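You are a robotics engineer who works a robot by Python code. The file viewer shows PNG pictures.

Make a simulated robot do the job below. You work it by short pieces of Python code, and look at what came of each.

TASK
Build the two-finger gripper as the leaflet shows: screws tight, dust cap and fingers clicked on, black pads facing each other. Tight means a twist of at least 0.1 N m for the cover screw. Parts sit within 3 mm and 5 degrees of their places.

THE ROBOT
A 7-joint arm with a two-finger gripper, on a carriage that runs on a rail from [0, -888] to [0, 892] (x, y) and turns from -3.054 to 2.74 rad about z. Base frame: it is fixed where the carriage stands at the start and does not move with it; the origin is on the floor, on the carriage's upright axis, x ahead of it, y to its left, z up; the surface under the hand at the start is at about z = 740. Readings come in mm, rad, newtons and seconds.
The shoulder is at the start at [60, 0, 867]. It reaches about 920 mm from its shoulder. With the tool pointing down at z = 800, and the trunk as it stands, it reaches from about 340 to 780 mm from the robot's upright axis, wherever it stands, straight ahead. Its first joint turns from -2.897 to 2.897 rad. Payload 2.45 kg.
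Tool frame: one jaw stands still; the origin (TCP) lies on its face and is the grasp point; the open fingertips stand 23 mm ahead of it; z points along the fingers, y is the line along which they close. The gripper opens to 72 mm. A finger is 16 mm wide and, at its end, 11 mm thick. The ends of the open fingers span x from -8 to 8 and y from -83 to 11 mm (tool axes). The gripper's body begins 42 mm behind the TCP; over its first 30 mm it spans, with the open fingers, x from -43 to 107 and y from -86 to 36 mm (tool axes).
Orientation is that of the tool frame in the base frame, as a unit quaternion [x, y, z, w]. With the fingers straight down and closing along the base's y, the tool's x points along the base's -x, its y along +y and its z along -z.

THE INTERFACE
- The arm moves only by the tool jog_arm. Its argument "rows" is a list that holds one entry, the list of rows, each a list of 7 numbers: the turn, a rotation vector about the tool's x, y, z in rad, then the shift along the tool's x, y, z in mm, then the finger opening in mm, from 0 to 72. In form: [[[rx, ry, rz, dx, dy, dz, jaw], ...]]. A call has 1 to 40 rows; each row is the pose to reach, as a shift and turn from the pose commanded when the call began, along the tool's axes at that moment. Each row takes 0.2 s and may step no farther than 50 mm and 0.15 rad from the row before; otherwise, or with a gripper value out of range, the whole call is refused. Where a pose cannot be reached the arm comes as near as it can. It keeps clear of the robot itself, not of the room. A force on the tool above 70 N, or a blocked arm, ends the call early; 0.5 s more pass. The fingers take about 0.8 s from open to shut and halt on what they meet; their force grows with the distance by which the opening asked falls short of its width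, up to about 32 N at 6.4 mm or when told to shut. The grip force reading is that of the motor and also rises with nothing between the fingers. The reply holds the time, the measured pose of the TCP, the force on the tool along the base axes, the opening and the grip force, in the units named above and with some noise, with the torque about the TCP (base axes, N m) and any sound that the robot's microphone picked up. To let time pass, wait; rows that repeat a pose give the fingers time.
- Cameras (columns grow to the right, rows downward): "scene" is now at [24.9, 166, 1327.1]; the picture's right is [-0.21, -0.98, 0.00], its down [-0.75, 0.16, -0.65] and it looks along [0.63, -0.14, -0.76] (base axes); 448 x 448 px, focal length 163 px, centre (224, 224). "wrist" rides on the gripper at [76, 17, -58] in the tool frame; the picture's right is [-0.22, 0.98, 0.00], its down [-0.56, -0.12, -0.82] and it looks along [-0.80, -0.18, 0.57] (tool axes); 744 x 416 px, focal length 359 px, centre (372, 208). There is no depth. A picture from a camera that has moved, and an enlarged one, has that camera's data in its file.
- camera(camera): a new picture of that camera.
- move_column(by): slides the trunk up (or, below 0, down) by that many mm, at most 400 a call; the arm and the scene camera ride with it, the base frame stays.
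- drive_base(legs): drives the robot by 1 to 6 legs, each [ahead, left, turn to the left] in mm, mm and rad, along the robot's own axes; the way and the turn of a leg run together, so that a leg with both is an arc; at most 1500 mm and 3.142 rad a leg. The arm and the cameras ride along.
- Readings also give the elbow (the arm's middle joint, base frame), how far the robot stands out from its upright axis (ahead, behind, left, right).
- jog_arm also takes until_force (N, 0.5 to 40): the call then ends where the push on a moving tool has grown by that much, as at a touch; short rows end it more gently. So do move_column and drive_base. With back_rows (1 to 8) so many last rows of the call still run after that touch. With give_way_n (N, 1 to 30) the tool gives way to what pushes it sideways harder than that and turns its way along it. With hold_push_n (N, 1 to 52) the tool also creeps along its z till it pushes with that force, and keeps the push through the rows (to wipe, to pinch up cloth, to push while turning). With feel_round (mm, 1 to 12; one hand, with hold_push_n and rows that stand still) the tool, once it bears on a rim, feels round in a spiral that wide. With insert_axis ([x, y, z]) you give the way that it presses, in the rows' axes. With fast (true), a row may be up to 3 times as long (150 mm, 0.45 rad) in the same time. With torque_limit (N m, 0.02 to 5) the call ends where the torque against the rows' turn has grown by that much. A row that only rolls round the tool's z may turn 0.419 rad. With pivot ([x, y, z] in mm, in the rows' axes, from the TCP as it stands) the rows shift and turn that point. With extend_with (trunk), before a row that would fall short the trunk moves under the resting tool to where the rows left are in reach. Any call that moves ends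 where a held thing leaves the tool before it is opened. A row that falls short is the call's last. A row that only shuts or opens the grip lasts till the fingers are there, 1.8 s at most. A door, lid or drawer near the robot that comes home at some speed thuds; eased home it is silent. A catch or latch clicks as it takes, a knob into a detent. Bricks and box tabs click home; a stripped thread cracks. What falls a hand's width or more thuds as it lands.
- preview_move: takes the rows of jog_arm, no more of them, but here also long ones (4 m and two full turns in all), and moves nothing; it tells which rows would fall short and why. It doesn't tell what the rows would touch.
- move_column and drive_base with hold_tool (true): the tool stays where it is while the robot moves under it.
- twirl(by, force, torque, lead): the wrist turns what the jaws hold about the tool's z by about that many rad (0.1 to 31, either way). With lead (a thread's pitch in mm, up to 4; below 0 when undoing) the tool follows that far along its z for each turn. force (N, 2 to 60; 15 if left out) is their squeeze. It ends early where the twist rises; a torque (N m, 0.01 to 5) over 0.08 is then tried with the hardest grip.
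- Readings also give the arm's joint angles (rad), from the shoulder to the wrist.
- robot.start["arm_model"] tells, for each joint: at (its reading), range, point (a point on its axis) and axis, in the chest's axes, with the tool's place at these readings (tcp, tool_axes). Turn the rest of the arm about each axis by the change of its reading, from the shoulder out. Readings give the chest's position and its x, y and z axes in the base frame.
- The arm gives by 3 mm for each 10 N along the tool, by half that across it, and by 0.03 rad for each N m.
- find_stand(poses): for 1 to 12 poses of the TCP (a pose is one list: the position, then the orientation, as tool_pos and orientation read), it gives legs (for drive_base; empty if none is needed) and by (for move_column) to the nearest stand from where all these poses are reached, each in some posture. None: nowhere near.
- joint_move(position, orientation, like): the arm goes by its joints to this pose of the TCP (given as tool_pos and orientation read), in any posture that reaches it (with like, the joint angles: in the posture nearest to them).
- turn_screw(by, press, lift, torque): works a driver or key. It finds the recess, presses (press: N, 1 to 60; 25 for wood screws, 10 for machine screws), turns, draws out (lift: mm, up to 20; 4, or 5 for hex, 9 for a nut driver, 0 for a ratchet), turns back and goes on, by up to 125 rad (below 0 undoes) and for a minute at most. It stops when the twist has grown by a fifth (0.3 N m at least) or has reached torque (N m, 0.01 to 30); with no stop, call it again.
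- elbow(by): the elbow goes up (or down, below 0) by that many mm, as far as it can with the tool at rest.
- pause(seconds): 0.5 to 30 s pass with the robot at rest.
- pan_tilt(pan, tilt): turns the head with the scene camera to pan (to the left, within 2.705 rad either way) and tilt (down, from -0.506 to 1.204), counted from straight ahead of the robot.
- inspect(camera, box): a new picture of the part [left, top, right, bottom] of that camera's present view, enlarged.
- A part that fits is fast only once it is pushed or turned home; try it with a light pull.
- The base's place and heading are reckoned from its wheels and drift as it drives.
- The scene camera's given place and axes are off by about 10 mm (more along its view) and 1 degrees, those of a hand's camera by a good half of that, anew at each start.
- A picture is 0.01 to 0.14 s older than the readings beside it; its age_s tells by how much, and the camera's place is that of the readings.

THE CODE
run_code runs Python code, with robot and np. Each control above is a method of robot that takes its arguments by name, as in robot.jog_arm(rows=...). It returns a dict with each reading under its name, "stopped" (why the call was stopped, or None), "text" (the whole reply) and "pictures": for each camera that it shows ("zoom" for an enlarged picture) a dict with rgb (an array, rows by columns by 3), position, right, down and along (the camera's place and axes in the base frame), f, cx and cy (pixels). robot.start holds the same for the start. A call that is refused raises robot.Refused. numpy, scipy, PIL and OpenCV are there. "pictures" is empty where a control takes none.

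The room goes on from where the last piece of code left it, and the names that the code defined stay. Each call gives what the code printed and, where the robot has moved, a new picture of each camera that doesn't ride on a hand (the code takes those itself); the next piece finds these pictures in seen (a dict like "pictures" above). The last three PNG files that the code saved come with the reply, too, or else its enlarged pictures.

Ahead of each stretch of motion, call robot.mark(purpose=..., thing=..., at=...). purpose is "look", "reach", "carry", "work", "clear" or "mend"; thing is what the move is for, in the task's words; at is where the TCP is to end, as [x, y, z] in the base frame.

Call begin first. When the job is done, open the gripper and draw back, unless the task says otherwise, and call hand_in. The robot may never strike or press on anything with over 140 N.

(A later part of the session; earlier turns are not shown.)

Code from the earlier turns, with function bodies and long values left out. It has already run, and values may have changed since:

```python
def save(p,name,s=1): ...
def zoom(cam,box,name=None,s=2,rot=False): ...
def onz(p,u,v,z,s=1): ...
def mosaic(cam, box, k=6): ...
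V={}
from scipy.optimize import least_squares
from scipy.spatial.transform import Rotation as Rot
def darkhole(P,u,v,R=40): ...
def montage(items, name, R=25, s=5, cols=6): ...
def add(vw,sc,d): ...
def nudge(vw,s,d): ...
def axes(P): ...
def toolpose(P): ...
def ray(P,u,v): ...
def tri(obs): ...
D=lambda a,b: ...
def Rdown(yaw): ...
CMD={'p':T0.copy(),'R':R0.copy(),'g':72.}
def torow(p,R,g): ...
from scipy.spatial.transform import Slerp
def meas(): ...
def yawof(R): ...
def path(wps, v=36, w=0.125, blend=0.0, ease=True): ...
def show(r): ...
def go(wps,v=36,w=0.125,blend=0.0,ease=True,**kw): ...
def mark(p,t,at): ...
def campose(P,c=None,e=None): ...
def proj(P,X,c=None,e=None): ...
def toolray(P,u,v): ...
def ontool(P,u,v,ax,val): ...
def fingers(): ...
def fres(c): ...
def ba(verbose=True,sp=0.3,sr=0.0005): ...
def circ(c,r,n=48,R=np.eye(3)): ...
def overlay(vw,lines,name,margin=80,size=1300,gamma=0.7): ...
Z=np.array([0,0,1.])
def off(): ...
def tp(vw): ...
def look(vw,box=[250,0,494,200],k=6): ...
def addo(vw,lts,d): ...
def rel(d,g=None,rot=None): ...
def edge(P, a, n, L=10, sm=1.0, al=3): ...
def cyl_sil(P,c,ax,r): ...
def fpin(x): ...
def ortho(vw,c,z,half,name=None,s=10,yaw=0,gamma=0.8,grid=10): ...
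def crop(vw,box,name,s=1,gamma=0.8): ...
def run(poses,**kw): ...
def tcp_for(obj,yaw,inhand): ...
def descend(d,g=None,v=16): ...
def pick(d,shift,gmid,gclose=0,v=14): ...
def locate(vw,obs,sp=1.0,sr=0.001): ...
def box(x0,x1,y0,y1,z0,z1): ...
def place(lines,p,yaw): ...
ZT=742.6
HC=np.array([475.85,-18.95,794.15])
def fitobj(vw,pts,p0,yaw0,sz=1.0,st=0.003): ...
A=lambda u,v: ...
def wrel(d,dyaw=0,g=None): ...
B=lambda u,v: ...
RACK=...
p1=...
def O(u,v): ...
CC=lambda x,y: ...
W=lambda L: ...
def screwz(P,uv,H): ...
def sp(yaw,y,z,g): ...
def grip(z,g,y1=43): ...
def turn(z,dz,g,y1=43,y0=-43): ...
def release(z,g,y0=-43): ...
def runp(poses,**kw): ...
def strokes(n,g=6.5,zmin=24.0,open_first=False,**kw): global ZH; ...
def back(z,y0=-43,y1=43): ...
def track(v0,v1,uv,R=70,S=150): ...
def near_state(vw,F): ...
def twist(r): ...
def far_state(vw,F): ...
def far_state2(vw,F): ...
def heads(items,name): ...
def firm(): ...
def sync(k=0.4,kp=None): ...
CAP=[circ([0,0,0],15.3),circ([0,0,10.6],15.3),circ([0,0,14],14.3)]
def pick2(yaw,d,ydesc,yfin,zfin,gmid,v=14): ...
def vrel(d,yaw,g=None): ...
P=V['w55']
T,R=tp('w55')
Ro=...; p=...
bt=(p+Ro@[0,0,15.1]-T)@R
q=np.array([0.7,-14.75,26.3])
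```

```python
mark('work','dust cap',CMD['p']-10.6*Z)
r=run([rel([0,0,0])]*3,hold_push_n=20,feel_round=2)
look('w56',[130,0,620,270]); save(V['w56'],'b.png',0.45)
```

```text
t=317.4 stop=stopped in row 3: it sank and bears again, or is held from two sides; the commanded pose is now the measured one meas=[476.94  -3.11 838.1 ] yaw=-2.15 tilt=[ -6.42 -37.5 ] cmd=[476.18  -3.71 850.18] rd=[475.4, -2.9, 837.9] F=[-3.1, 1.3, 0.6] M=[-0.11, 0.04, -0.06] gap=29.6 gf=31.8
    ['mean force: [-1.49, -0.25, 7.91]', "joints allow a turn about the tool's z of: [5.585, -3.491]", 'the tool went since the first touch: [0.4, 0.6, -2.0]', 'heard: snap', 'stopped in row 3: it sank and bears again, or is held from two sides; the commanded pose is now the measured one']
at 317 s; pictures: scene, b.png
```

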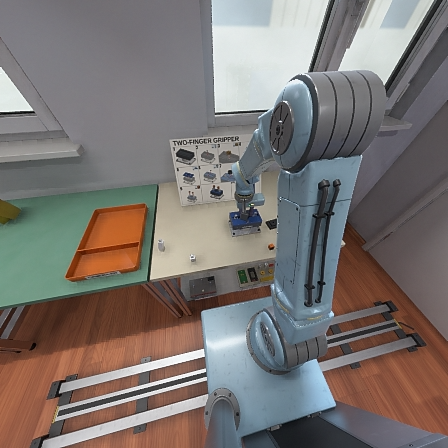

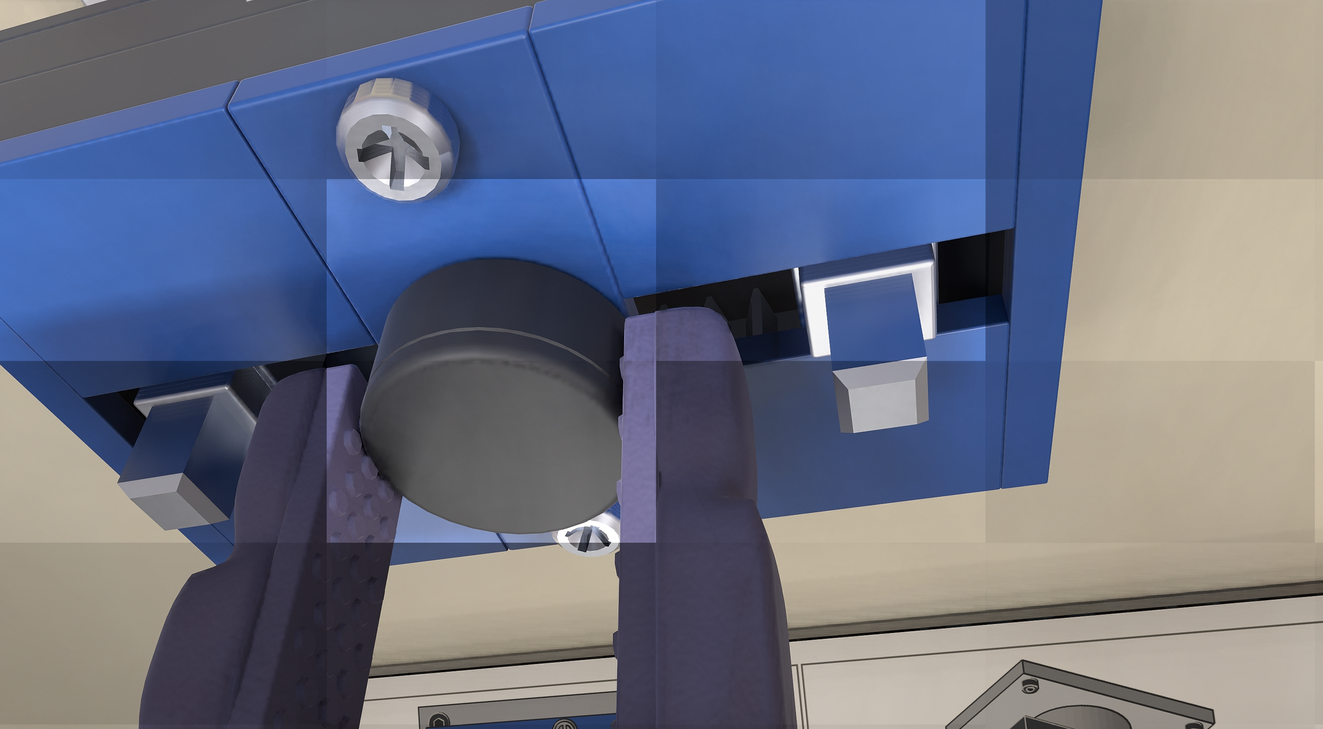

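```python
p,R=meas(); CMD.update(p=p,R=R)
r=run([rel([0,0,-0.7]),rel([0,0,-1.5]),rel([0,0,-1.5])])
look('w57',[130,0,620,270]); save(V['w57'],'c.png',0.35)
crop('s0',[35,340,115,445],'a.png',10); crop('s0',[220,430,300,510],'b.png',12)
```

```text
t=318.1 stop=None meas=[476.85  -3.13 838.12] yaw=-2.11 tilt=[ -4.64 -37.02] cmd=[476.95  -3.05 839.6 ] rd=[475.3, -2.9, 837.9] F=[-0.5, 0.8, -3.3] M=[-0.05, 0.03, -0.06] gap=29.6 gf=31.7
    ["joints allow a turn about the tool's z of: [5.585, -3.491]"]
at 318 s; pictures: scene, c.png, a.png, b.png
```

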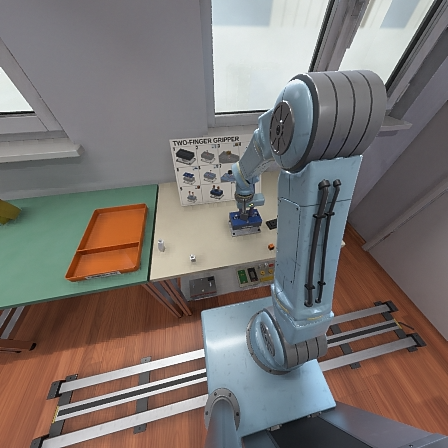

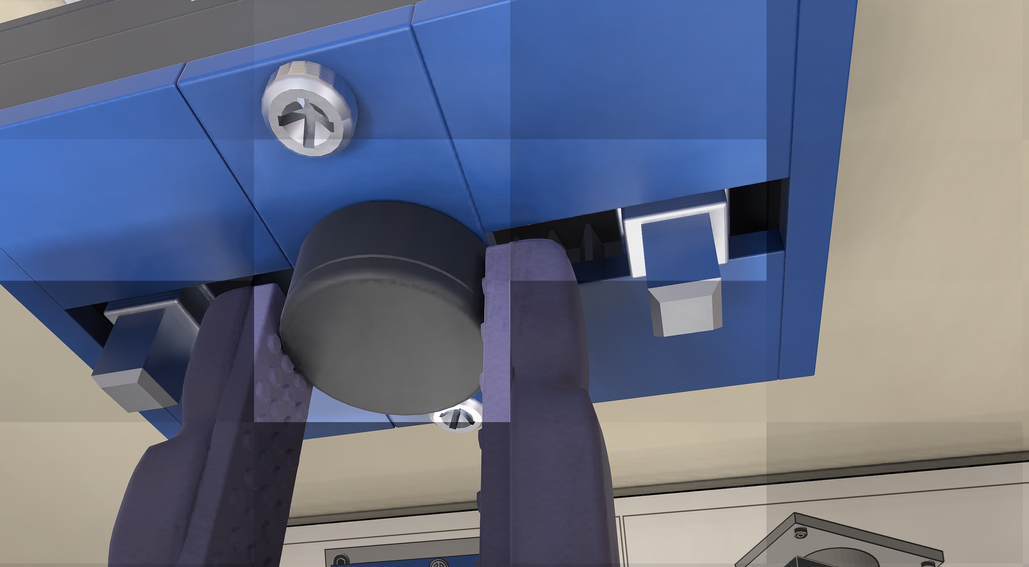

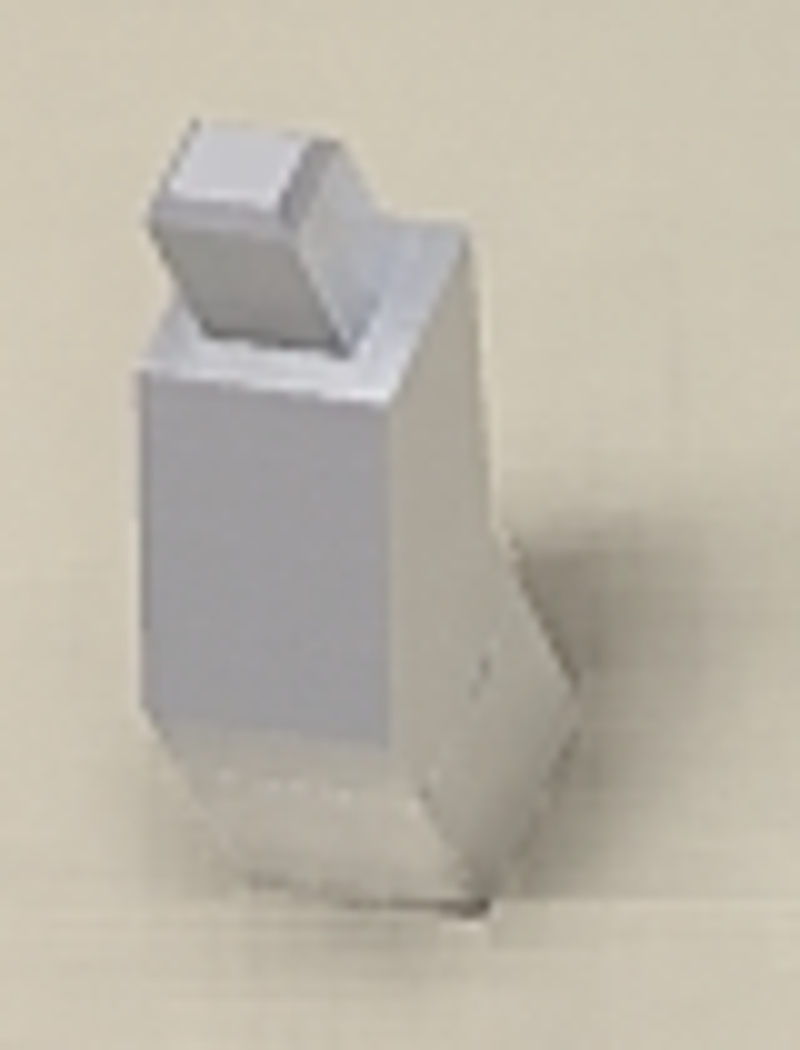

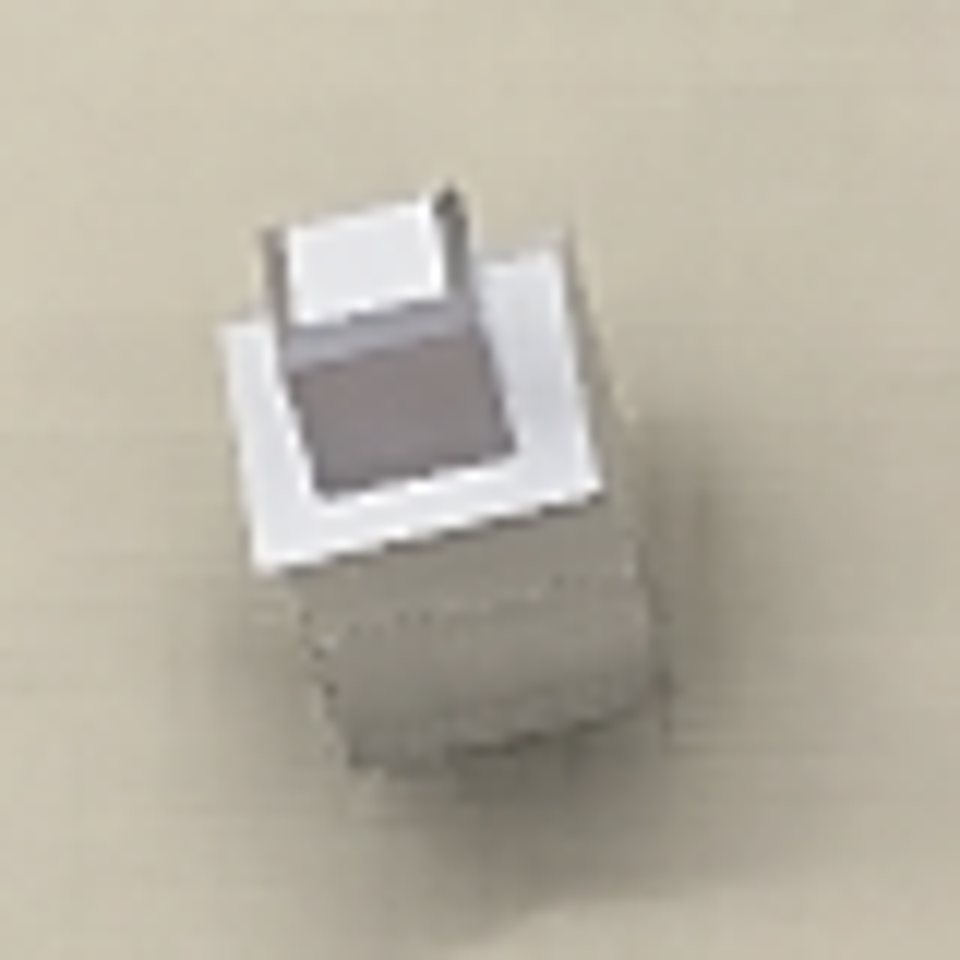

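```python
fa=lambda u,v:(35+u/10,340+v/10); fb=lambda u,v:(220+u/12,430+v/12)
def fm(x):
    a,b,h1,h2,of,h3=x[:6]
    A_=[((of-a,b,h2),fa(138,368)),((of-a,-b,h2),fa(387,407)),((of+a,-b,h2),fa(467,222)),((-a,b,h1),fa(142,710)),((-a,-b,h1),fa(387,748)),((-a,-b,0),fa(487,915)),((a,-b,0),fa(582,695)),((of,0,h3),fa(238,166))]
    B_=[((of+a,-b,h2),fb(256,574)),((of+a,b,h2),fb(602,490)),((of-a,b,h2),fb(562,240)),((of-a,-b,h2),fb(218,328)),((a,-b,0),fb(358,775)),((a,b,0),fb(675,698)),((of,0,h3),fb(365,263))]
    r=[(of-12.5)/1.0]
    for L,q in [(A_,x[6:9]),(B_,x[9:12])]:
        r+=list(((proj(V['s0'],place([np.array([m for m,_ in L])],[q[0],q[1],ZT],q[2])[0])-np.array([u for _,u in L]))/0.5).ravel())
    return r
s=least_squares(fm,[7.5,8,18,42,12.5,55,430,355,-20,355,225,180]); print(s.x,np.abs(s.fun).mean())
a,b,h1,h2,of,h3=s.x[:6]; FA=np.r_[s.x[6:8],ZT]; yA=s.x[8]; FB=np.r_[s.x[9:11],ZT]; yB=s.x[11]
def fingermodel(a,b,h1,h2,of,h3):
    return box(-a,a,-b,b,0,h1)+box(of-a,of+a,-b,b,h2,h2)[:1]+[np.array([[i*a,j*b,h1],[of+i*a,j*b,h2]]) for i in(-1,1) for j in(-1,1)]+box(of-4.5,of+4.5,-4.5,4.5,h2,h3-1.5)+box(of-3.2,of+3.2,-3.2,3.2,h3,h3)[:1]
FINGER=fingermodel(a,b,h1,h2,of,h3)
overlay('s0',place(FINGER,FA,yA),'a.png',12,900); overlay('s0',place(FINGER,FB,yB),'b.png',12,700)
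for nm,pp,yy in [('A',FA,yA),('B',FB,yB)]:
    for dy in [0,90,180,270]:
        yw=(yy+dy+180)%360-180
        print(nm,round(yw,1),robot.preview_move(rows=[[torow(pp+100*Z,Rdown(yw),30),torow(pp+45*Z,Rdown(yw),30)]])['text'][:150])
```

```text
[  7.65   8.57  20.57  42.3   11.68  56.78 423.94 336.11 -21.36 354.08 217.58 184.3 ] 1.0494055230645905
a.png s0 origin 35 339 scale 6.9903
b.png s0 origin 226 433 scale 7.6712
A -21.4 every row is in reach
A 68.6 every row is in reach
A 158.6 every row is in reach
A -111.4 every row is in reach
B -175.7 every row is in reach
B -85.7 every row is in reach
B 4.3 every row is in reach
B 94.3 every row is in reach
at 318 s; pictures: scene, a.png, b.png
```

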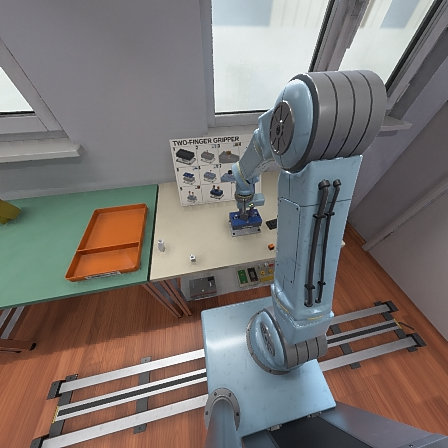

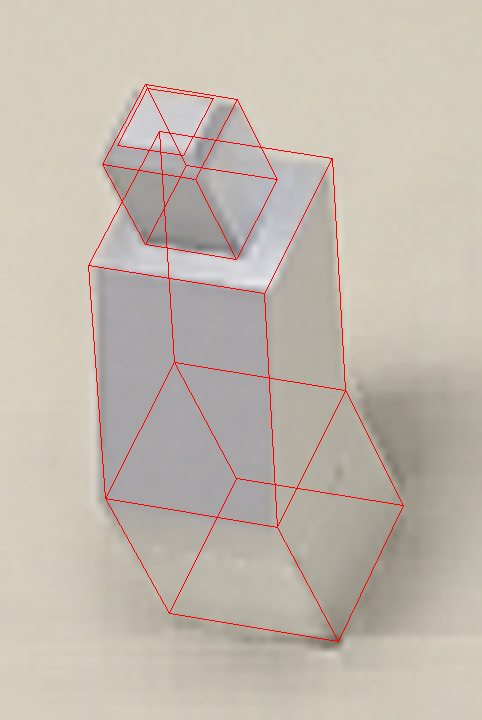

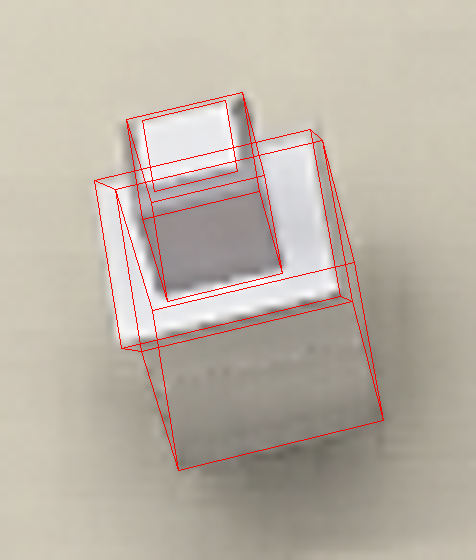

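```python
mark('clear','dust cap',CMD['p']+30*Z)
p0=CMD['p'].copy(); Yv=np.array([0.03,1,0])
run([rel([0,0,0.5],34.5),rel([0,1.5,-1],37),(p0+2.8*Yv+8*Z,Slerp([0,1],Rot.from_matrix([CMD['R'],Rdown(-1)]))(0.5).as_matrix(),37),(p0+2.5*Yv+20*Z,Rdown(-1),37),(p0+6*Yv+31*Z,Rdown(0),37)]); sync(0.5)
yw=yB-180
mark('reach','finger',tcp_for(FB,yw,[-2,-8.2,35]))
hov=tcp_for(FB,yw,[-2,-13,70])
r=go([([385,180,866],yw,32),(hov+[0,0,36],yw,30),(hov,yw,30,18)],blend=0.8); sync(0.33)
look('w58',[180,0,500,270])
lts=overlay('w58',place(FINGER,FB,yB),'b.png',100,1300)
```

```text
t=319.7 stop=None meas=[477.49   3.91 869.84] yaw=0.01 tilt=[4.87 1.6 ] cmd=[477.13   2.95 870.6 ] rd=[476.3, 5.4, 869.3] F=[-0.3, 0.1, -0.6] M=[-0.03, 0.01, 0.03] gap=37.7 gf=0.2
    ["joints allow a turn about the tool's z of: [5.585, -3.491]"]
t=322.3 stop=None meas=[349.95 230.65 811.72] yaw=4.67 tilt=[ 3.71 -3.29] cmd=[351.11 230.39 812.6 ] rd=[348.4, 230.7, 810.6] F=[-0.1, 0.2, 0.5] M=[0.01, -0.04, -0.01] gap=31.5 gf=0.2
    ["joints allow a turn about the tool's z of: [5.061, -4.189]"]
b.png w58 origin 490 152 scale 1.1646
at 322 s; pictures: scene, b.png
```

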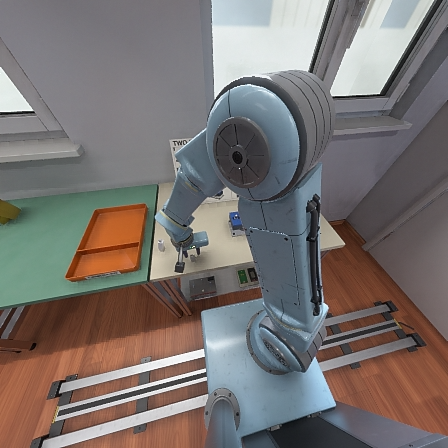

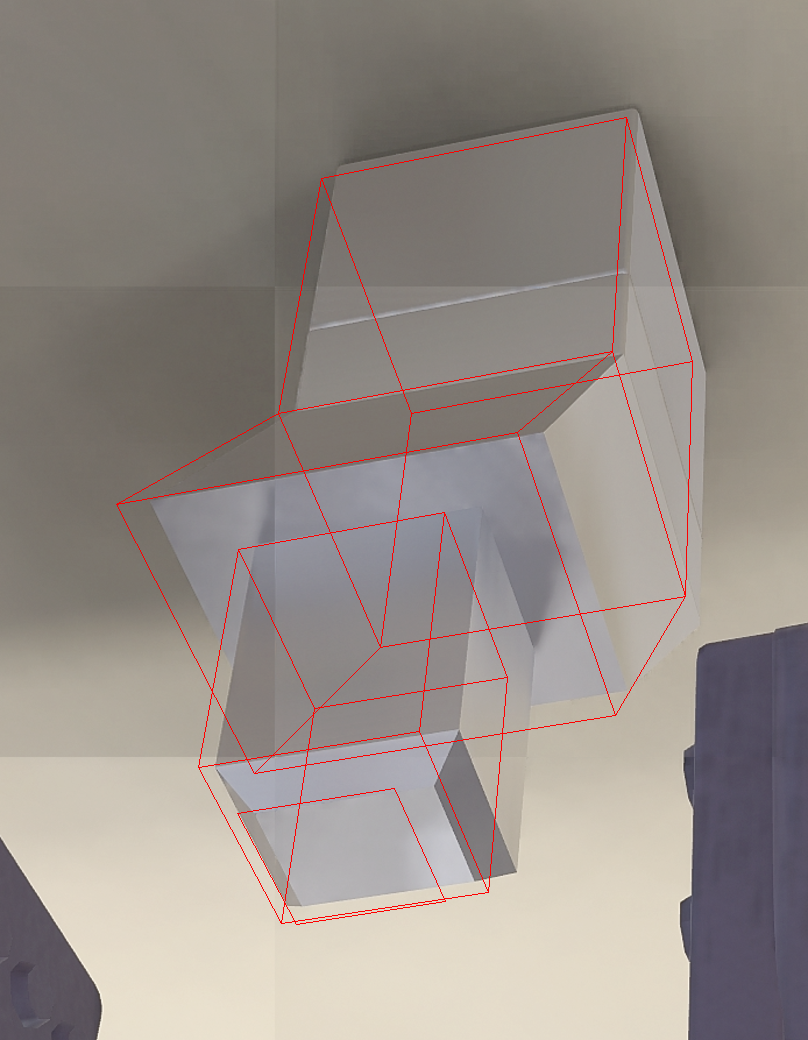

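```python
def fm2(x):
    a,b,h1,h2,of,h3,a2=x[:7]
    L=[((a,b,0),O(338,163)),((a,-b,0),O(638,106)),((-a,-b,0),O(706,372)),((a,-b,h1),O(624,354)),((a,b,h1),O(296,412)),((-a,-b,h1),O(699,632)),((of+a2,b,h2),O(151,502)),((of+a2,-b,h2),O(544,432)),((of-a2,-b,h2),O(626,691)),((of,0,h3),O(365,847))]
    return ((proj(V['w58'],place([np.array([m for m,_ in L])],[x[7],x[8],ZT],x[9])[0])-np.array([u for _,u in L]))/2).ravel()
s=least_squares(fm2,[7.5,8.5,20,42,12,56,7,FB[0],FB[1],yB]); print(s.x,np.abs(s.fun).mean(),np.sqrt(np.diag(np.linalg.inv(s.jac.T@s.jac))))
a,b,h1,h2,of,h3,a2=s.x[:7]; FB2=np.r_[s.x[7:9],ZT]; yB2=s.x[9]
def fingermodel(a,b,h1,h2,of,h3,a2):
    return box(-a,a,-b,b,0,h1)+box(of-a2,of+a2,-b,b,h2,h2)[:1]+[np.array([[i*a,j*b,h1],[of+i*a2,j*b,h2]]) for i in(-1,1) for j in(-1,1)]+box(of-4,of+4,-5,5,h2,h3-1.5)+box(of-2.8,of+2.8,-3.8,3.8,h3,h3)[:1]
FINGER=fingermodel(*s.x[:7]); FP=s.x[:7].copy()
T,R=tp('w58'); d=(FB2-T)@Rdown(yB2-180); print(d)
overlay('w58',place(FINGER,FB2,yB2),'b.png',100,1100)
```

```text
[  8.48   8.34  21.97  42.09  12.3   56.8    6.88 354.16 218.52 183.65] 0.5567924014389497 [0.07 0.04 0.15 0.26 0.2  0.24 0.08 0.09 0.06 0.23]
[ -3.44 -12.37  69.12]
b.png w58 origin 519 141 scale 0.9888
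at 322 s; pictures: b.png
```

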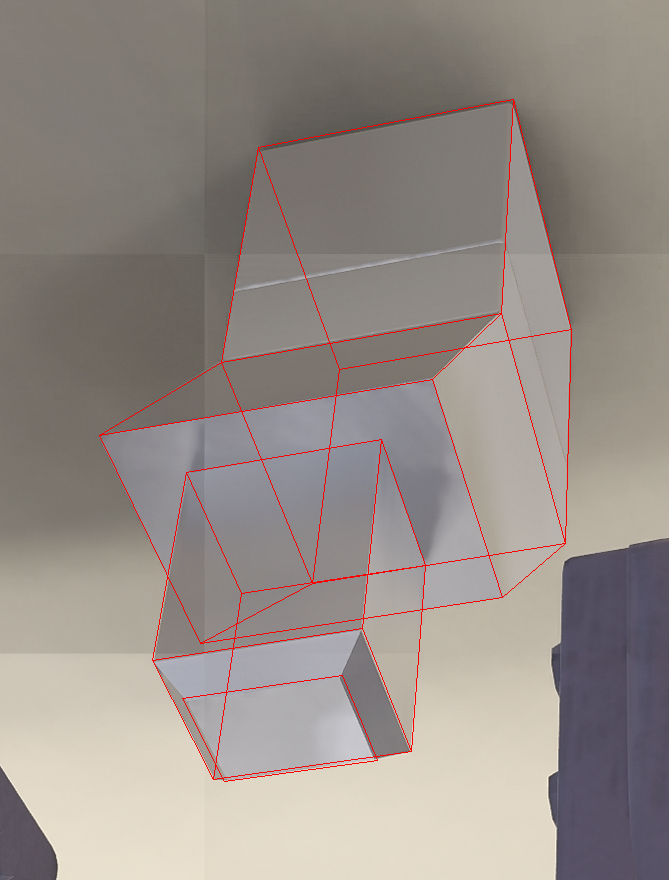

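```python
yw=yB2-180
r=pick2(yw,d+[1.5,0,0],-10.4,-8.2,35,21,v=16)
look('w59',[200,0,450,330]); save(V['w59'],'a.png',0.45)
if 15<r['finger_gap']<18:
    PR=np.array([476.1,-61.2,827.6]); PL=np.array([476.4,22.5,827.6])
    mark('carry','finger',tcp_for(PR-14.2*Z,-90,[-1.5,-8.1,35]))
    hov=tcp_for(PR+9*Z,-90,[-1.5,-8.1,35]); p0=CMD['p'].copy()
    r=go([(p0+25*Z,None,None,20),(p0+[35,-75,100],-20,None),(hov+[-3,8,14],-89,None),(hov,-90,None,16)],blend=0.8); sync(0.25)
    look('w60',[130,0,620,330]); save(V['w60'],'b.png',0.5)
```

```text
t=324.0 stop=None meas=[353.63 225.25 779.13] yaw=3.84 tilt=[-2.45 -1.34] cmd=[352.92 226.44 778.19] rd=[350.5, 225.9, 778.1] F=[-0.2, -0.1, -0.3] M=[0.04, 0.0, -0.02] gap=16.6 gf=31.4
    ["joints allow a turn about the tool's z of: [5.061, -4.363]"]
t=327.8 stop=None meas=[484.89 -60.48 871.99] yaw=-90.01 tilt=[3.63 1.98] cmd=[484.2 -59.7 871.6] rd=[484.1, -60.5, 871.8] F=[-0.6, 0.0, -0.7] M=[-0.02, -0.01, -0.01] gap=16.6 gf=32.4
    ["joints allow a turn about the tool's z of: [4.014, -4.887]"]
at 328 s; pictures: scene, a.png, b.png
```

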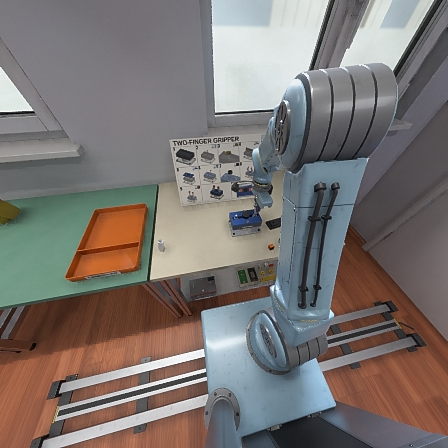

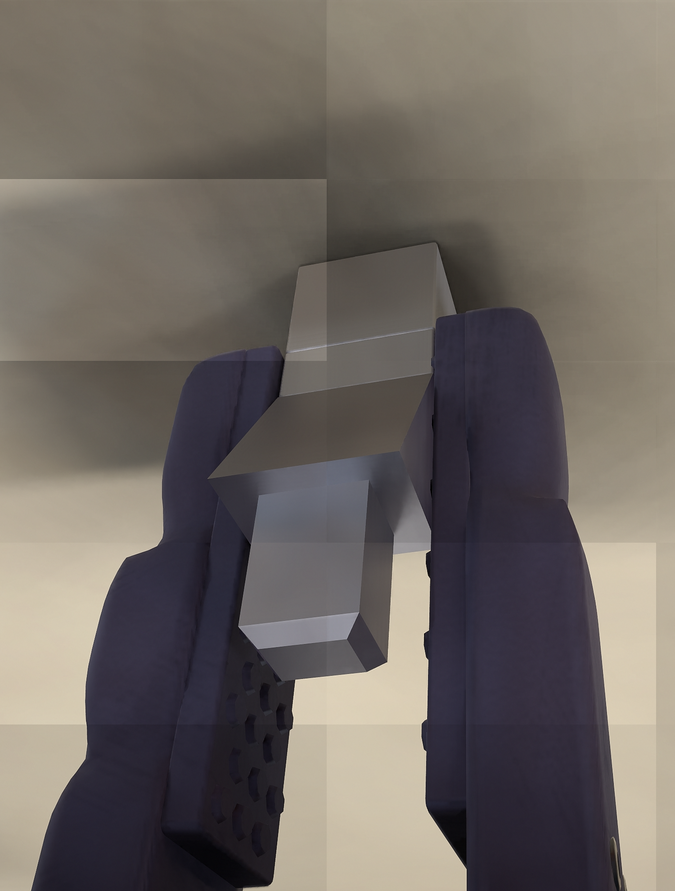

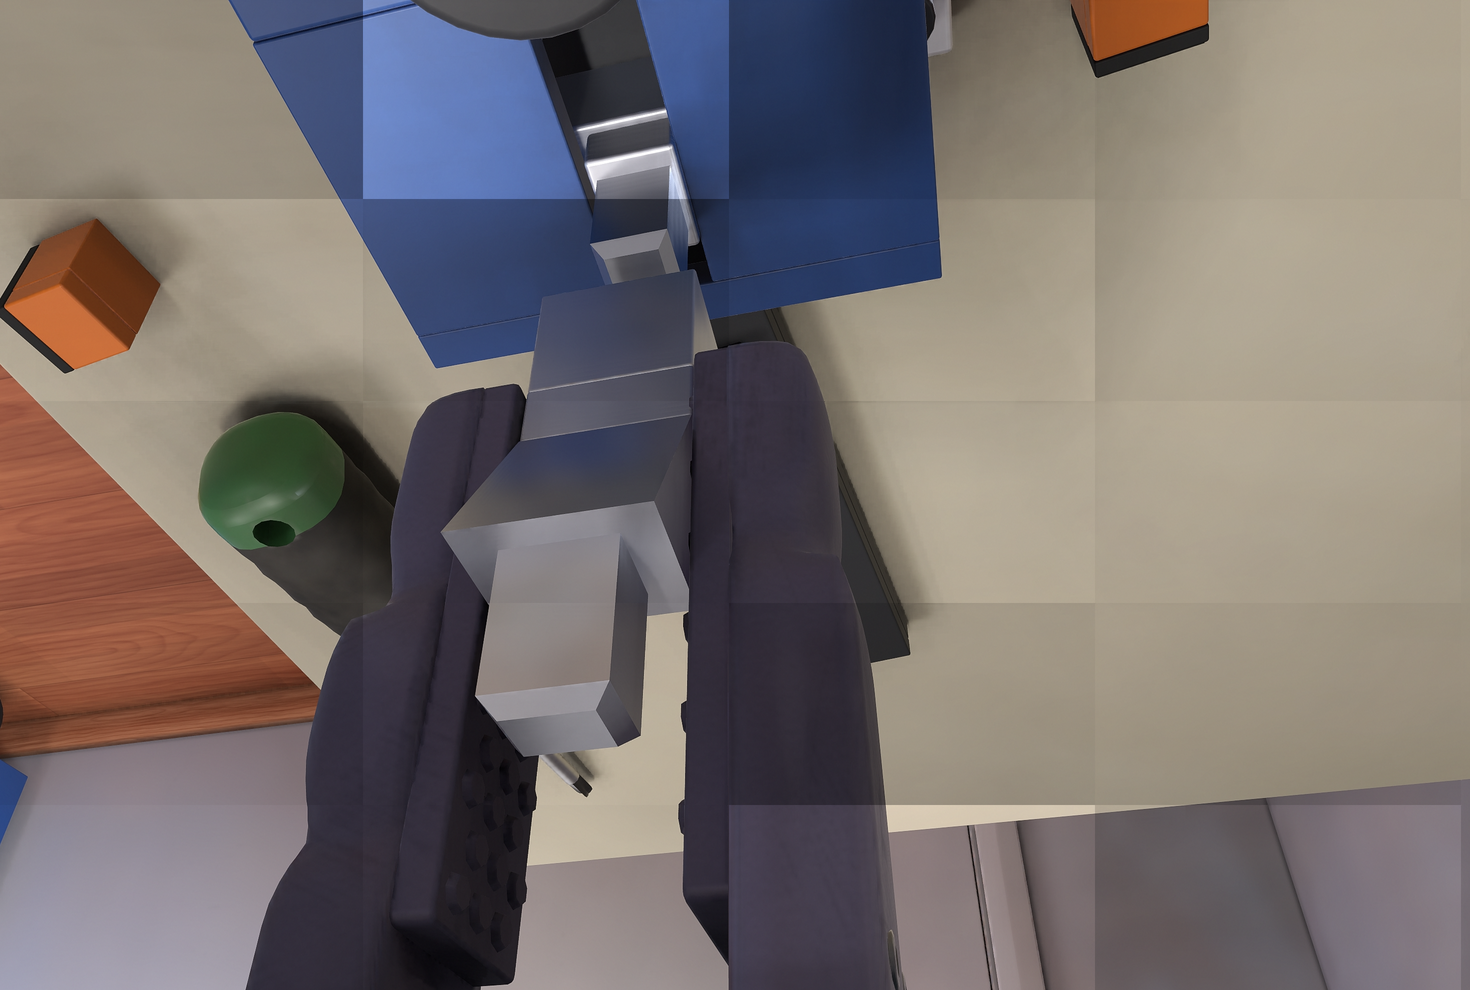

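```python
s_=0.5; P=V['w60']
CV=lambda x,y: HC+[0.05,-0.1,18.7]+[x,y,0]
T,R=locate('w60',[(CV(-35.85,-61.8),A(436.5,368.5)),(CV(35.85,-61.8),A(941.5,277.5)),(CV(-35.85,-14.7),A(253,43)),('K1',A(910,654))])
pp,Rp=fitobj('w60',[((4.5,4.5,31.8),A(591,243.5)),((4.5,-4.5,31.8),A(668,229)),((4.5,4.5,19.3),A(597,181)),((4.5,-4.5,19.3),A(669,166))],p1+0.3*Z,90,0.01,0.0001)
a,b,h1,h2,of,h3,a2=FP
pf,Rf=fitobj('w60',[((a,b,0),A(542.5,296.5)),((a,-b,0),A(696,269)),((a,b,h1),A(521.5,441)),((a,-b,h1),A(691,414)),((of+a2,b,h2),A(441,531.5)),((of+a2,-b,h2),A(654,502))],PR+9*Z,90,3,0.01)
print('post',(pp+33.4*Z-T)@R,'socket',(pf-T)@R, 'delta',(pp+33.4*Z-pf)@Rdown(-90))
overlay('w60',place(FINGER,pf,Rf)+place(RACK[12:25],pp,Rp),'b.png',60,1400)
```

```text
w60 e [-0.88 -1.51  1.82 -0.   -0.51  0.24] res [ 0.46  0.14 -0.75  1.59 -0.31 -1.    0.3  -0.23]
obj [476.36 -61.5  794.45] tilt mrad [-0.  0.] yaw 89.89 res [-0.79  0.86 -1.69  0.31  0.99 -0.91  1.64 -0.27]
obj [476.35 -63.26 837.33] tilt mrad [-7.12 -3.73] yaw 89.57 res [ 1.49 -2.1  -1.44 -1.39 -1.79  2.19  1.15  3.01  1.43 -0.06 -0.92 -1.62]
post [ 0.4  -7.9  45.92] socket [-1.34 -7.86 36.43] delta [1.76 0.01 9.49]
b.png w60 origin 823 180 scale 0.8046
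at 328 s; pictures: b.png
```

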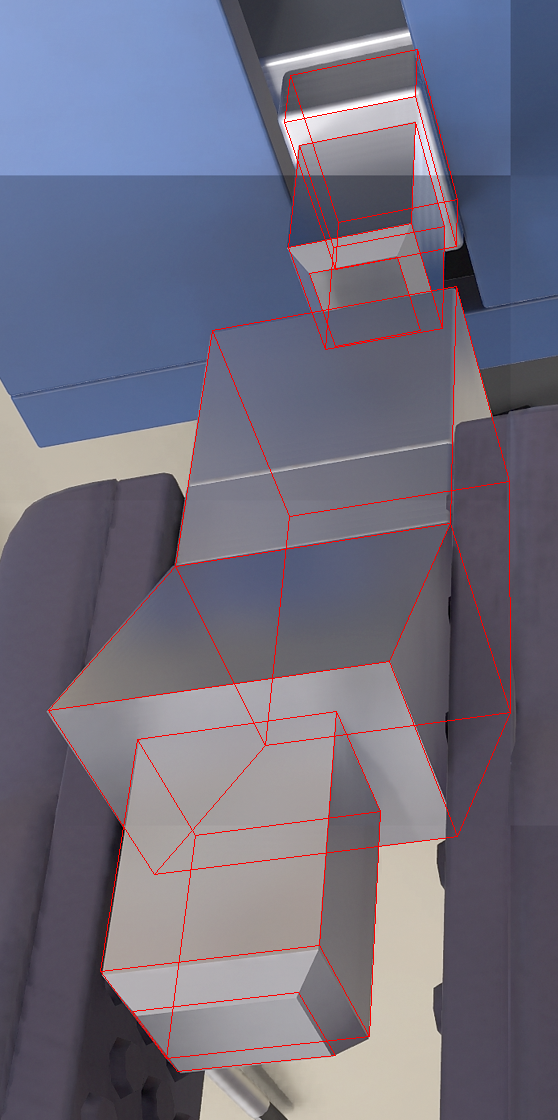

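```python
r=run([vrel([1.1,0,2],-90)]+[vrel([1.7,0,z],-89.8) for z in [5,8,10.5,13,16,19,21.5,23.5,25,26.5,28]],until_force=6)
look('w61',[130,0,620,330]); save(V['w61'],'b.png',0.5)
```

```text
t=330.4 stop=stopped in row 10: the force on the tool changed by as much as was asked; the commanded pose now lies on the row's line, as far along as the tool got meas=[484.05 -59.76 851.14] yaw=-89.98 tilt=[2.22 4.26] cmd=[484.37 -58.2  843.7 ] rd=[483.4, -57.6, 849.7] F=[-0.2, 0.0, -0.8] M=[-0.01, 0.03, 0.01] gap=16.6 gf=31.4
    ["joints allow a turn about the tool's z of: [4.014, -4.887]", 'heard: snap', "stopped in row 10: the force on the tool changed by as much as was asked; the commanded pose now lies on the row's line, as far along as the tool got"]
   CMD-> [484.37 -58.2  851.14] -89.8
at 330 s; pictures: scene, b.png
```

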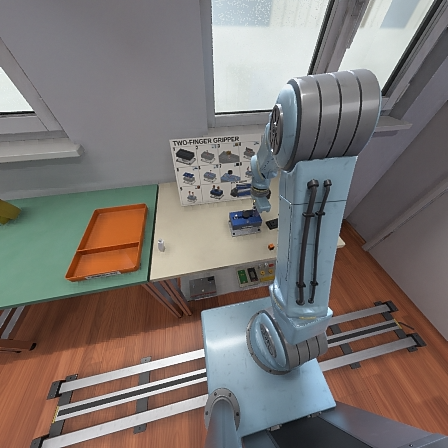

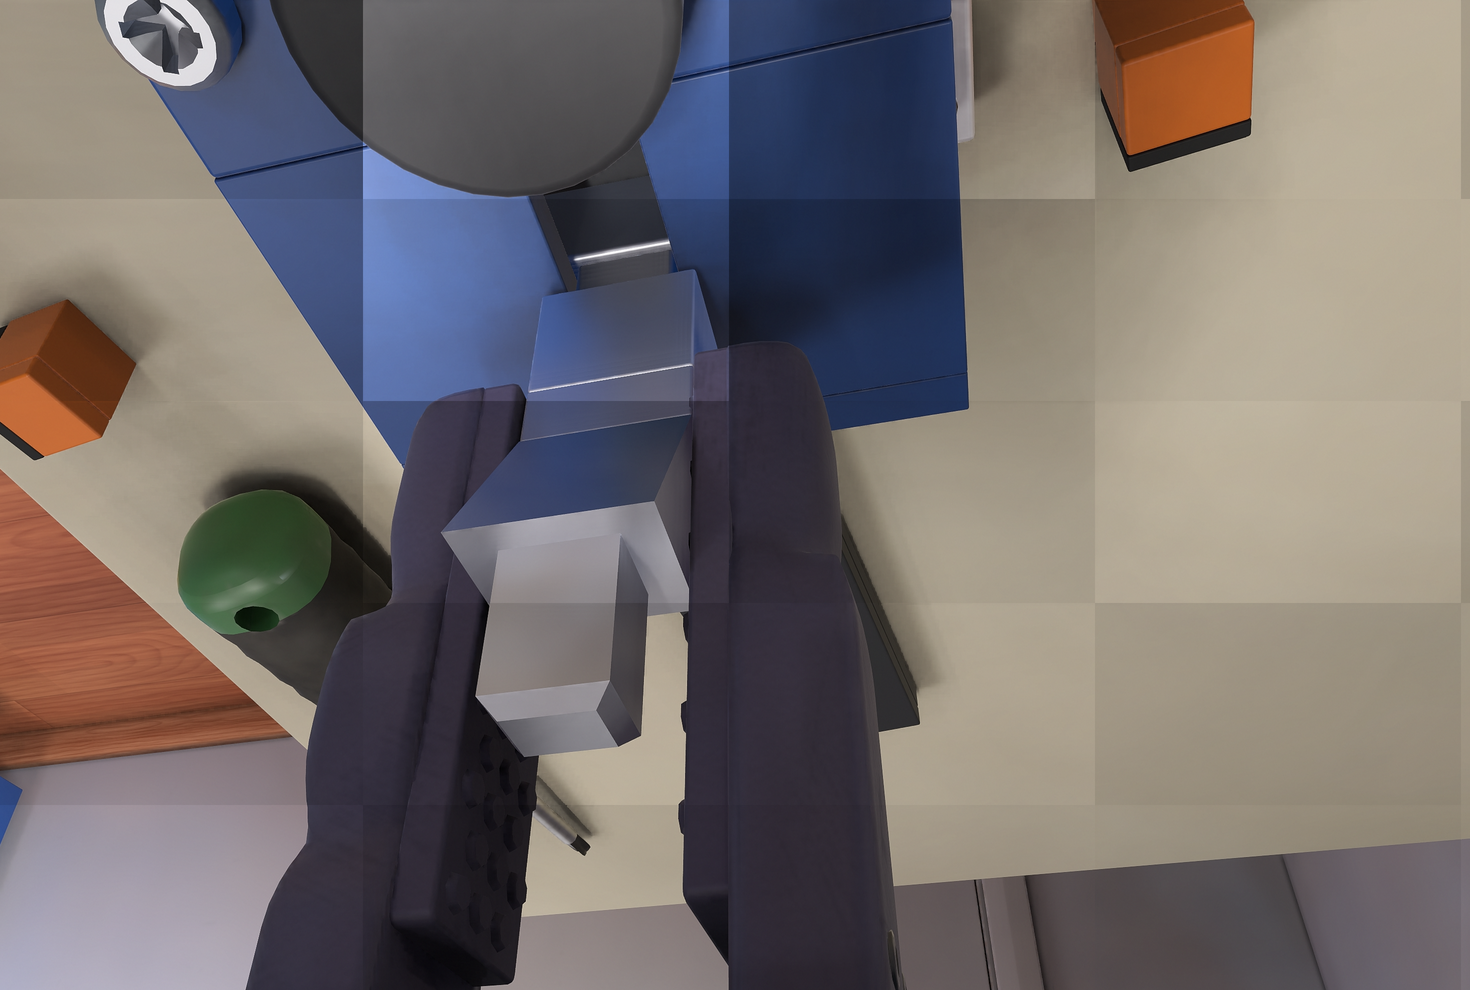

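```python
def fstate(vw,obs):
    T,R=locate(vw,obs); print('socket',T+R@[-1.34,-7.86,36.43]-HC,'true-cmd',T-CMD['p'])
o61=[(CV(35.85,-61.8),A(969,408.5)),(CV(-35.85,-14.7),A(214,180)),(CV(35.85,-14.7),A(952,18)),('K1',A(920,724))]
fstate('w61',o61)
mark('work','finger',CMD['p']-2*Z)
r=run([rel([0,0,z]) for z in [1.5,3,4.5,5]])
look('w62',[130,0,620,330]); fstate('w62',[(X,track('w61','w62',uv,36,120)[0]) for X,uv in o61])
r=run([rel([0,0,z]) for z in [-2,-4.5,-6.5,-7]])
look('w63',[130,0,620,330]); fstate('w63',[(X,track('w61','w63',uv,36,120)[0]) for X,uv in o61])
```

```text
w61 e [-0.56  0.07  0.18 -0.73 -1.31  0.54] res [-1.22  1.77  0.32 -2.26 -0.45  0.61  0.64  0.02]
socket [  0.03 -42.01  20.74] true-cmd [-0.76 -1.54  0.21]
t=331.2 stop=None meas=[484.2  -59.83 851.05] yaw=-89.99 tilt=[-0.17  4.66] cmd=[484.37 -58.2  846.14] rd=[483.6, -57.6, 849.7] F=[0.1, -0.2, 13.6] M=[0.05, 0.23, -0.03] gap=16.6 gf=32.0
    ["joints allow a turn about the tool's z of: [4.014, -4.887]"]
w62 e [-0.54  0.14  0.18 -0.84 -1.23  0.53] res [-0.94  1.68  0.38 -2.18 -0.72  0.53  0.59  0.06]
socket [  0.1  -42.    20.68] true-cmd [-0.6  -1.55  5.13]
t=332.1 stop=None meas=[484.09 -59.81 851.6 ] yaw=-89.99 tilt=[3.12 3.28] cmd=[484.37 -58.2  853.14] rd=[483.5, -57.6, 850.2] F=[-0.2, -0.4, -4.0] M=[0.01, -0.05, -0.01] gap=16.6 gf=32.3
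    ["joints allow a turn about the tool's z of: [4.014, -4.887]"]
w63 e [-0.56  0.12  0.13 -0.74 -1.37  0.43] res [-1.32  2.18  0.46 -2.4  -0.48  0.35  0.64 -0.01]
socket [  0.09 -42.04  21.14] true-cmd [-0.73 -1.54 -1.38]
at 332 s; pictures: scene, 1897_zoom.png, 1898_zoom.png, 1899_zoom.png
```

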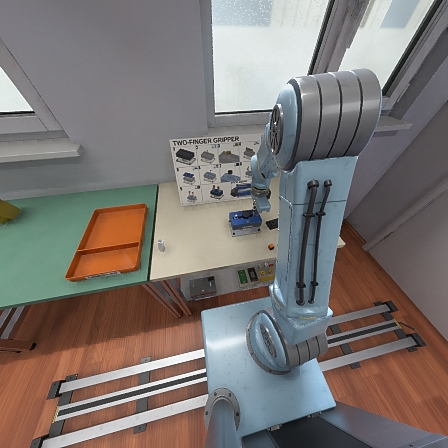

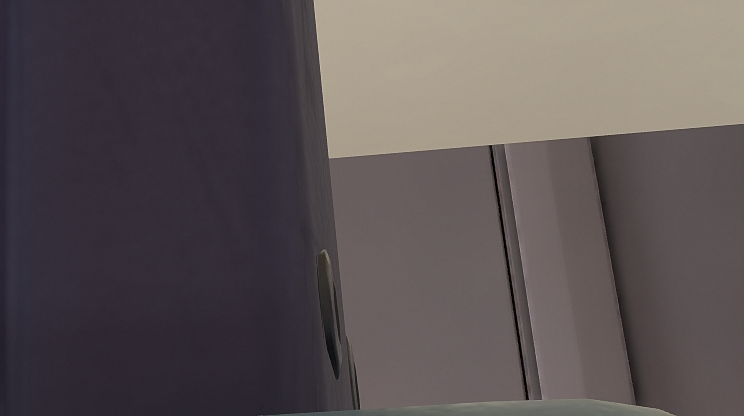

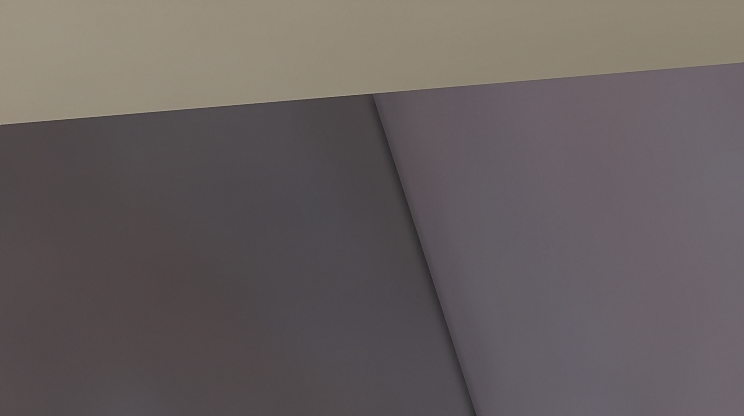

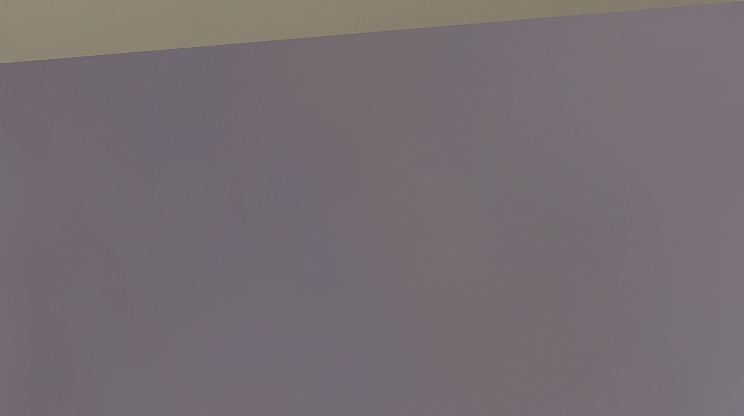

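```python
FA,RA=fitobj('s0',[((of-a2,b,h2),fa(138,368)),((of-a2,-b,h2),fa(387,407)),((of+a2,-b,h2),fa(467,222)),((-a,b,h1),fa(142,710)),((-a,-b,h1),fa(387,748)),((-a,-b,0),fa(487,915)),((a,-b,0),fa(582,695)),((of,0,h3),fa(238,166))],FA,yA,0.01,0.0001)
yA=np.degrees(np.arctan2(RA[1,0],RA[0,0]))
CMD['p']=CMD['p']+[-0.3,-0.7,0]
mark('clear','finger',CMD['p']+55*Z)
run([rel([0,0,1.8],0),rel([0,0,1.8],22),rel([0,2,1],27),rel([0,4,-8],28),rel([0,4,-26],28),rel([0,4,-46],29),rel([3,4,-58],30)]); sync(0.3)
mark('reach','second finger',tcp_for(FA,yA,[1.5,-8.2,35]))
hov=tcp_for(FA,yA,[1.5,-13,70])
r=go([([470,120,895],-60,30),(hov+[0,-6,38],yA,30),(hov,yA,30,18)],blend=0.8); sync(0.3)
look('w64',[180,0,500,270])
lts=overlay('w64',place(FINGER,FA,yA),'b.png',100,1300)
```

```text
obj [423.43 335.96 742.6 ] tilt mrad [-0. -0.] yaw -19.63 res [ 0.07 -0.38 -0.12 -1.03  0.09 -0.02  0.36  0.36  0.32 -0.14 -0.37  0.61 -0.3   1.01 -0.05 -0.39]
t=334.3 stop=None meas=[488.01 -56.35 910.83] yaw=-89.88 tilt=[-4.34  3.22] cmd=[488.06 -55.88 911.14] rd=[487.9, -54.6, 910.8] F=[-0.4, 0.6, 0.7] M=[-0.01, 0.0, 0.02] gap=30.5 gf=0.0
    ["joints allow a turn about the tool's z of: [4.014, -4.363]"]
t=337.9 stop=None meas=[428.23 348.14 810.49] yaw=-19.66 tilt=[3.03 0.28] cmd=[429.21 347.7  812.6 ] rd=[426.5, 348.3, 808.6] F=[0.1, 0.0, 0.7] M=[-0.01, -0.02, 0.01] gap=30.5 gf=0.0
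    ["joints allow a turn about the tool's z of: [4.189, -4.538]"]
b.png w64 origin 600 98 scale 0.8574
at 338 s; pictures: scene, b.png
```

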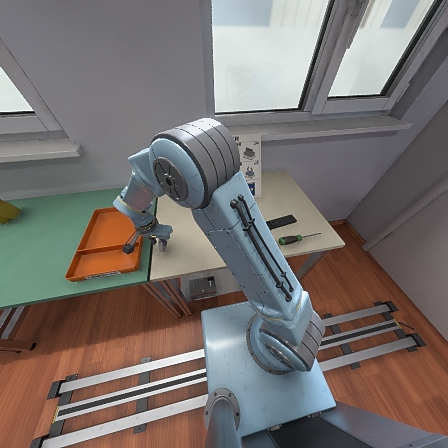

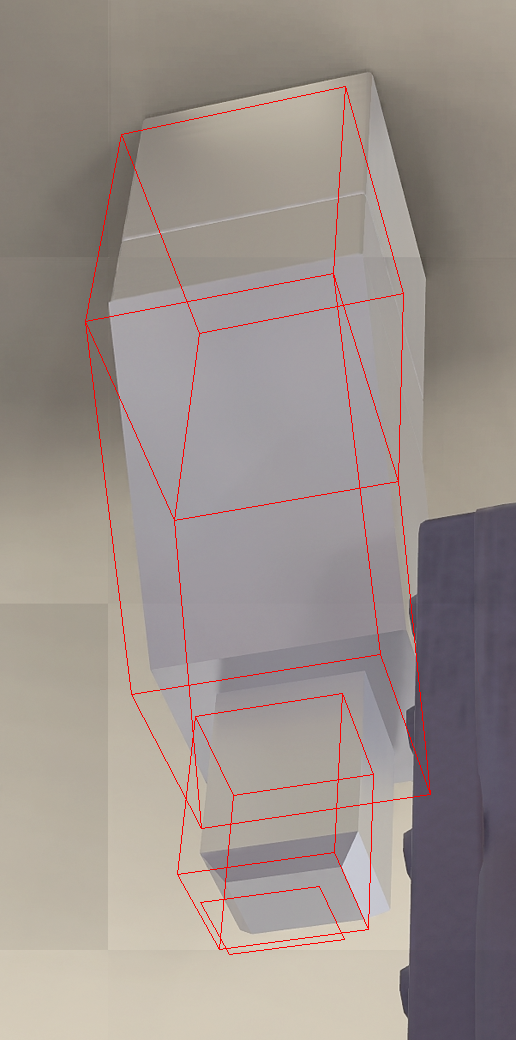

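```python
pf,Rf=fitobj('w64',[((-a,-b,0),O(144,118)),((-a,b,0),O(372,71)),((a,b,0),O(426,279)),((-a,-b,h1),O(109,302)),((-a,b,h1),O(362,253)),((of-a2,-b,h2),O(150,670)),((of-a2,b,h2),O(404,630))],FA,yA,2,0.001)
yw=np.degrees(np.arctan2(Rf[1,0],Rf[0,0])); T,R=tp('w64'); d=(pf-T)@Rdown(yw); print(d)
assert abs(yw-yA)<3 and abs(d[2]-68)<3
dz=T[2]-CMD['p'][2]
r=pick2(yw,d+[-1.5,0,-dz*0.7],-10.4,-8.2,35,21,v=16)
look('w65',[200,0,450,330]); save(V['w65'],'a.png',0.45)
if 15<r['finger_gap']<18:
    mark('carry','second finger',tcp_for(PL-13.2*Z,-90,[1.5,-8.1,35]))
    hov=tcp_for(PL+10*Z,-90,[1.5,-8.1,35]); p0=CMD['p'].copy()
    r=go([(p0+25*Z,None,None,20),(p0+[18,-85,95],-38,None),(hov+[-2,12,12],-89,None),(hov,-90,None,16)],blend=0.8); sync(0.25)
    look('w66',[130,0,620,330]); save(V['w66'],'b.png',0.5)
```

```text
obj [423.92 337.44 740.98] tilt mrad [ 0.3  -0.89] yaw -20.32 res [ 0.96 -2.61 -2.98 -1.13 -3.9  -0.23  3.11 -2.17 -2.81  0.84  4.91  1.33 -0.01  3.56]
[  0.32 -11.53  69.5 ]
t=339.7 stop=None meas=[427.97 344.01 778.32] yaw=-20.21 tilt=[0.51 0.35] cmd=[428.86 344.3  776.43] rd=[426.5, 344.9, 776.2] F=[0.3, 0.3, 0.6] M=[-0.04, -0.02, 0.02] gap=16.5 gf=31.5
    ["joints allow a turn about the tool's z of: [4.189, -4.538]"]
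t=343.2 stop=None meas=[483.98  20.03 871.99] yaw=-89.98 tilt=[-0.76 -1.06] cmd=[484.5  21.  872.6] rd=[483.1, 20.7, 871.7] F=[0.2, -0.2, -0.4] M=[0.02, -0.02, -0.01] gap=16.5 gf=32.3
    ["joints allow a turn about the tool's z of: [3.84, -5.061]"]
at 343 s; pictures: scene, a.png, b.png
```

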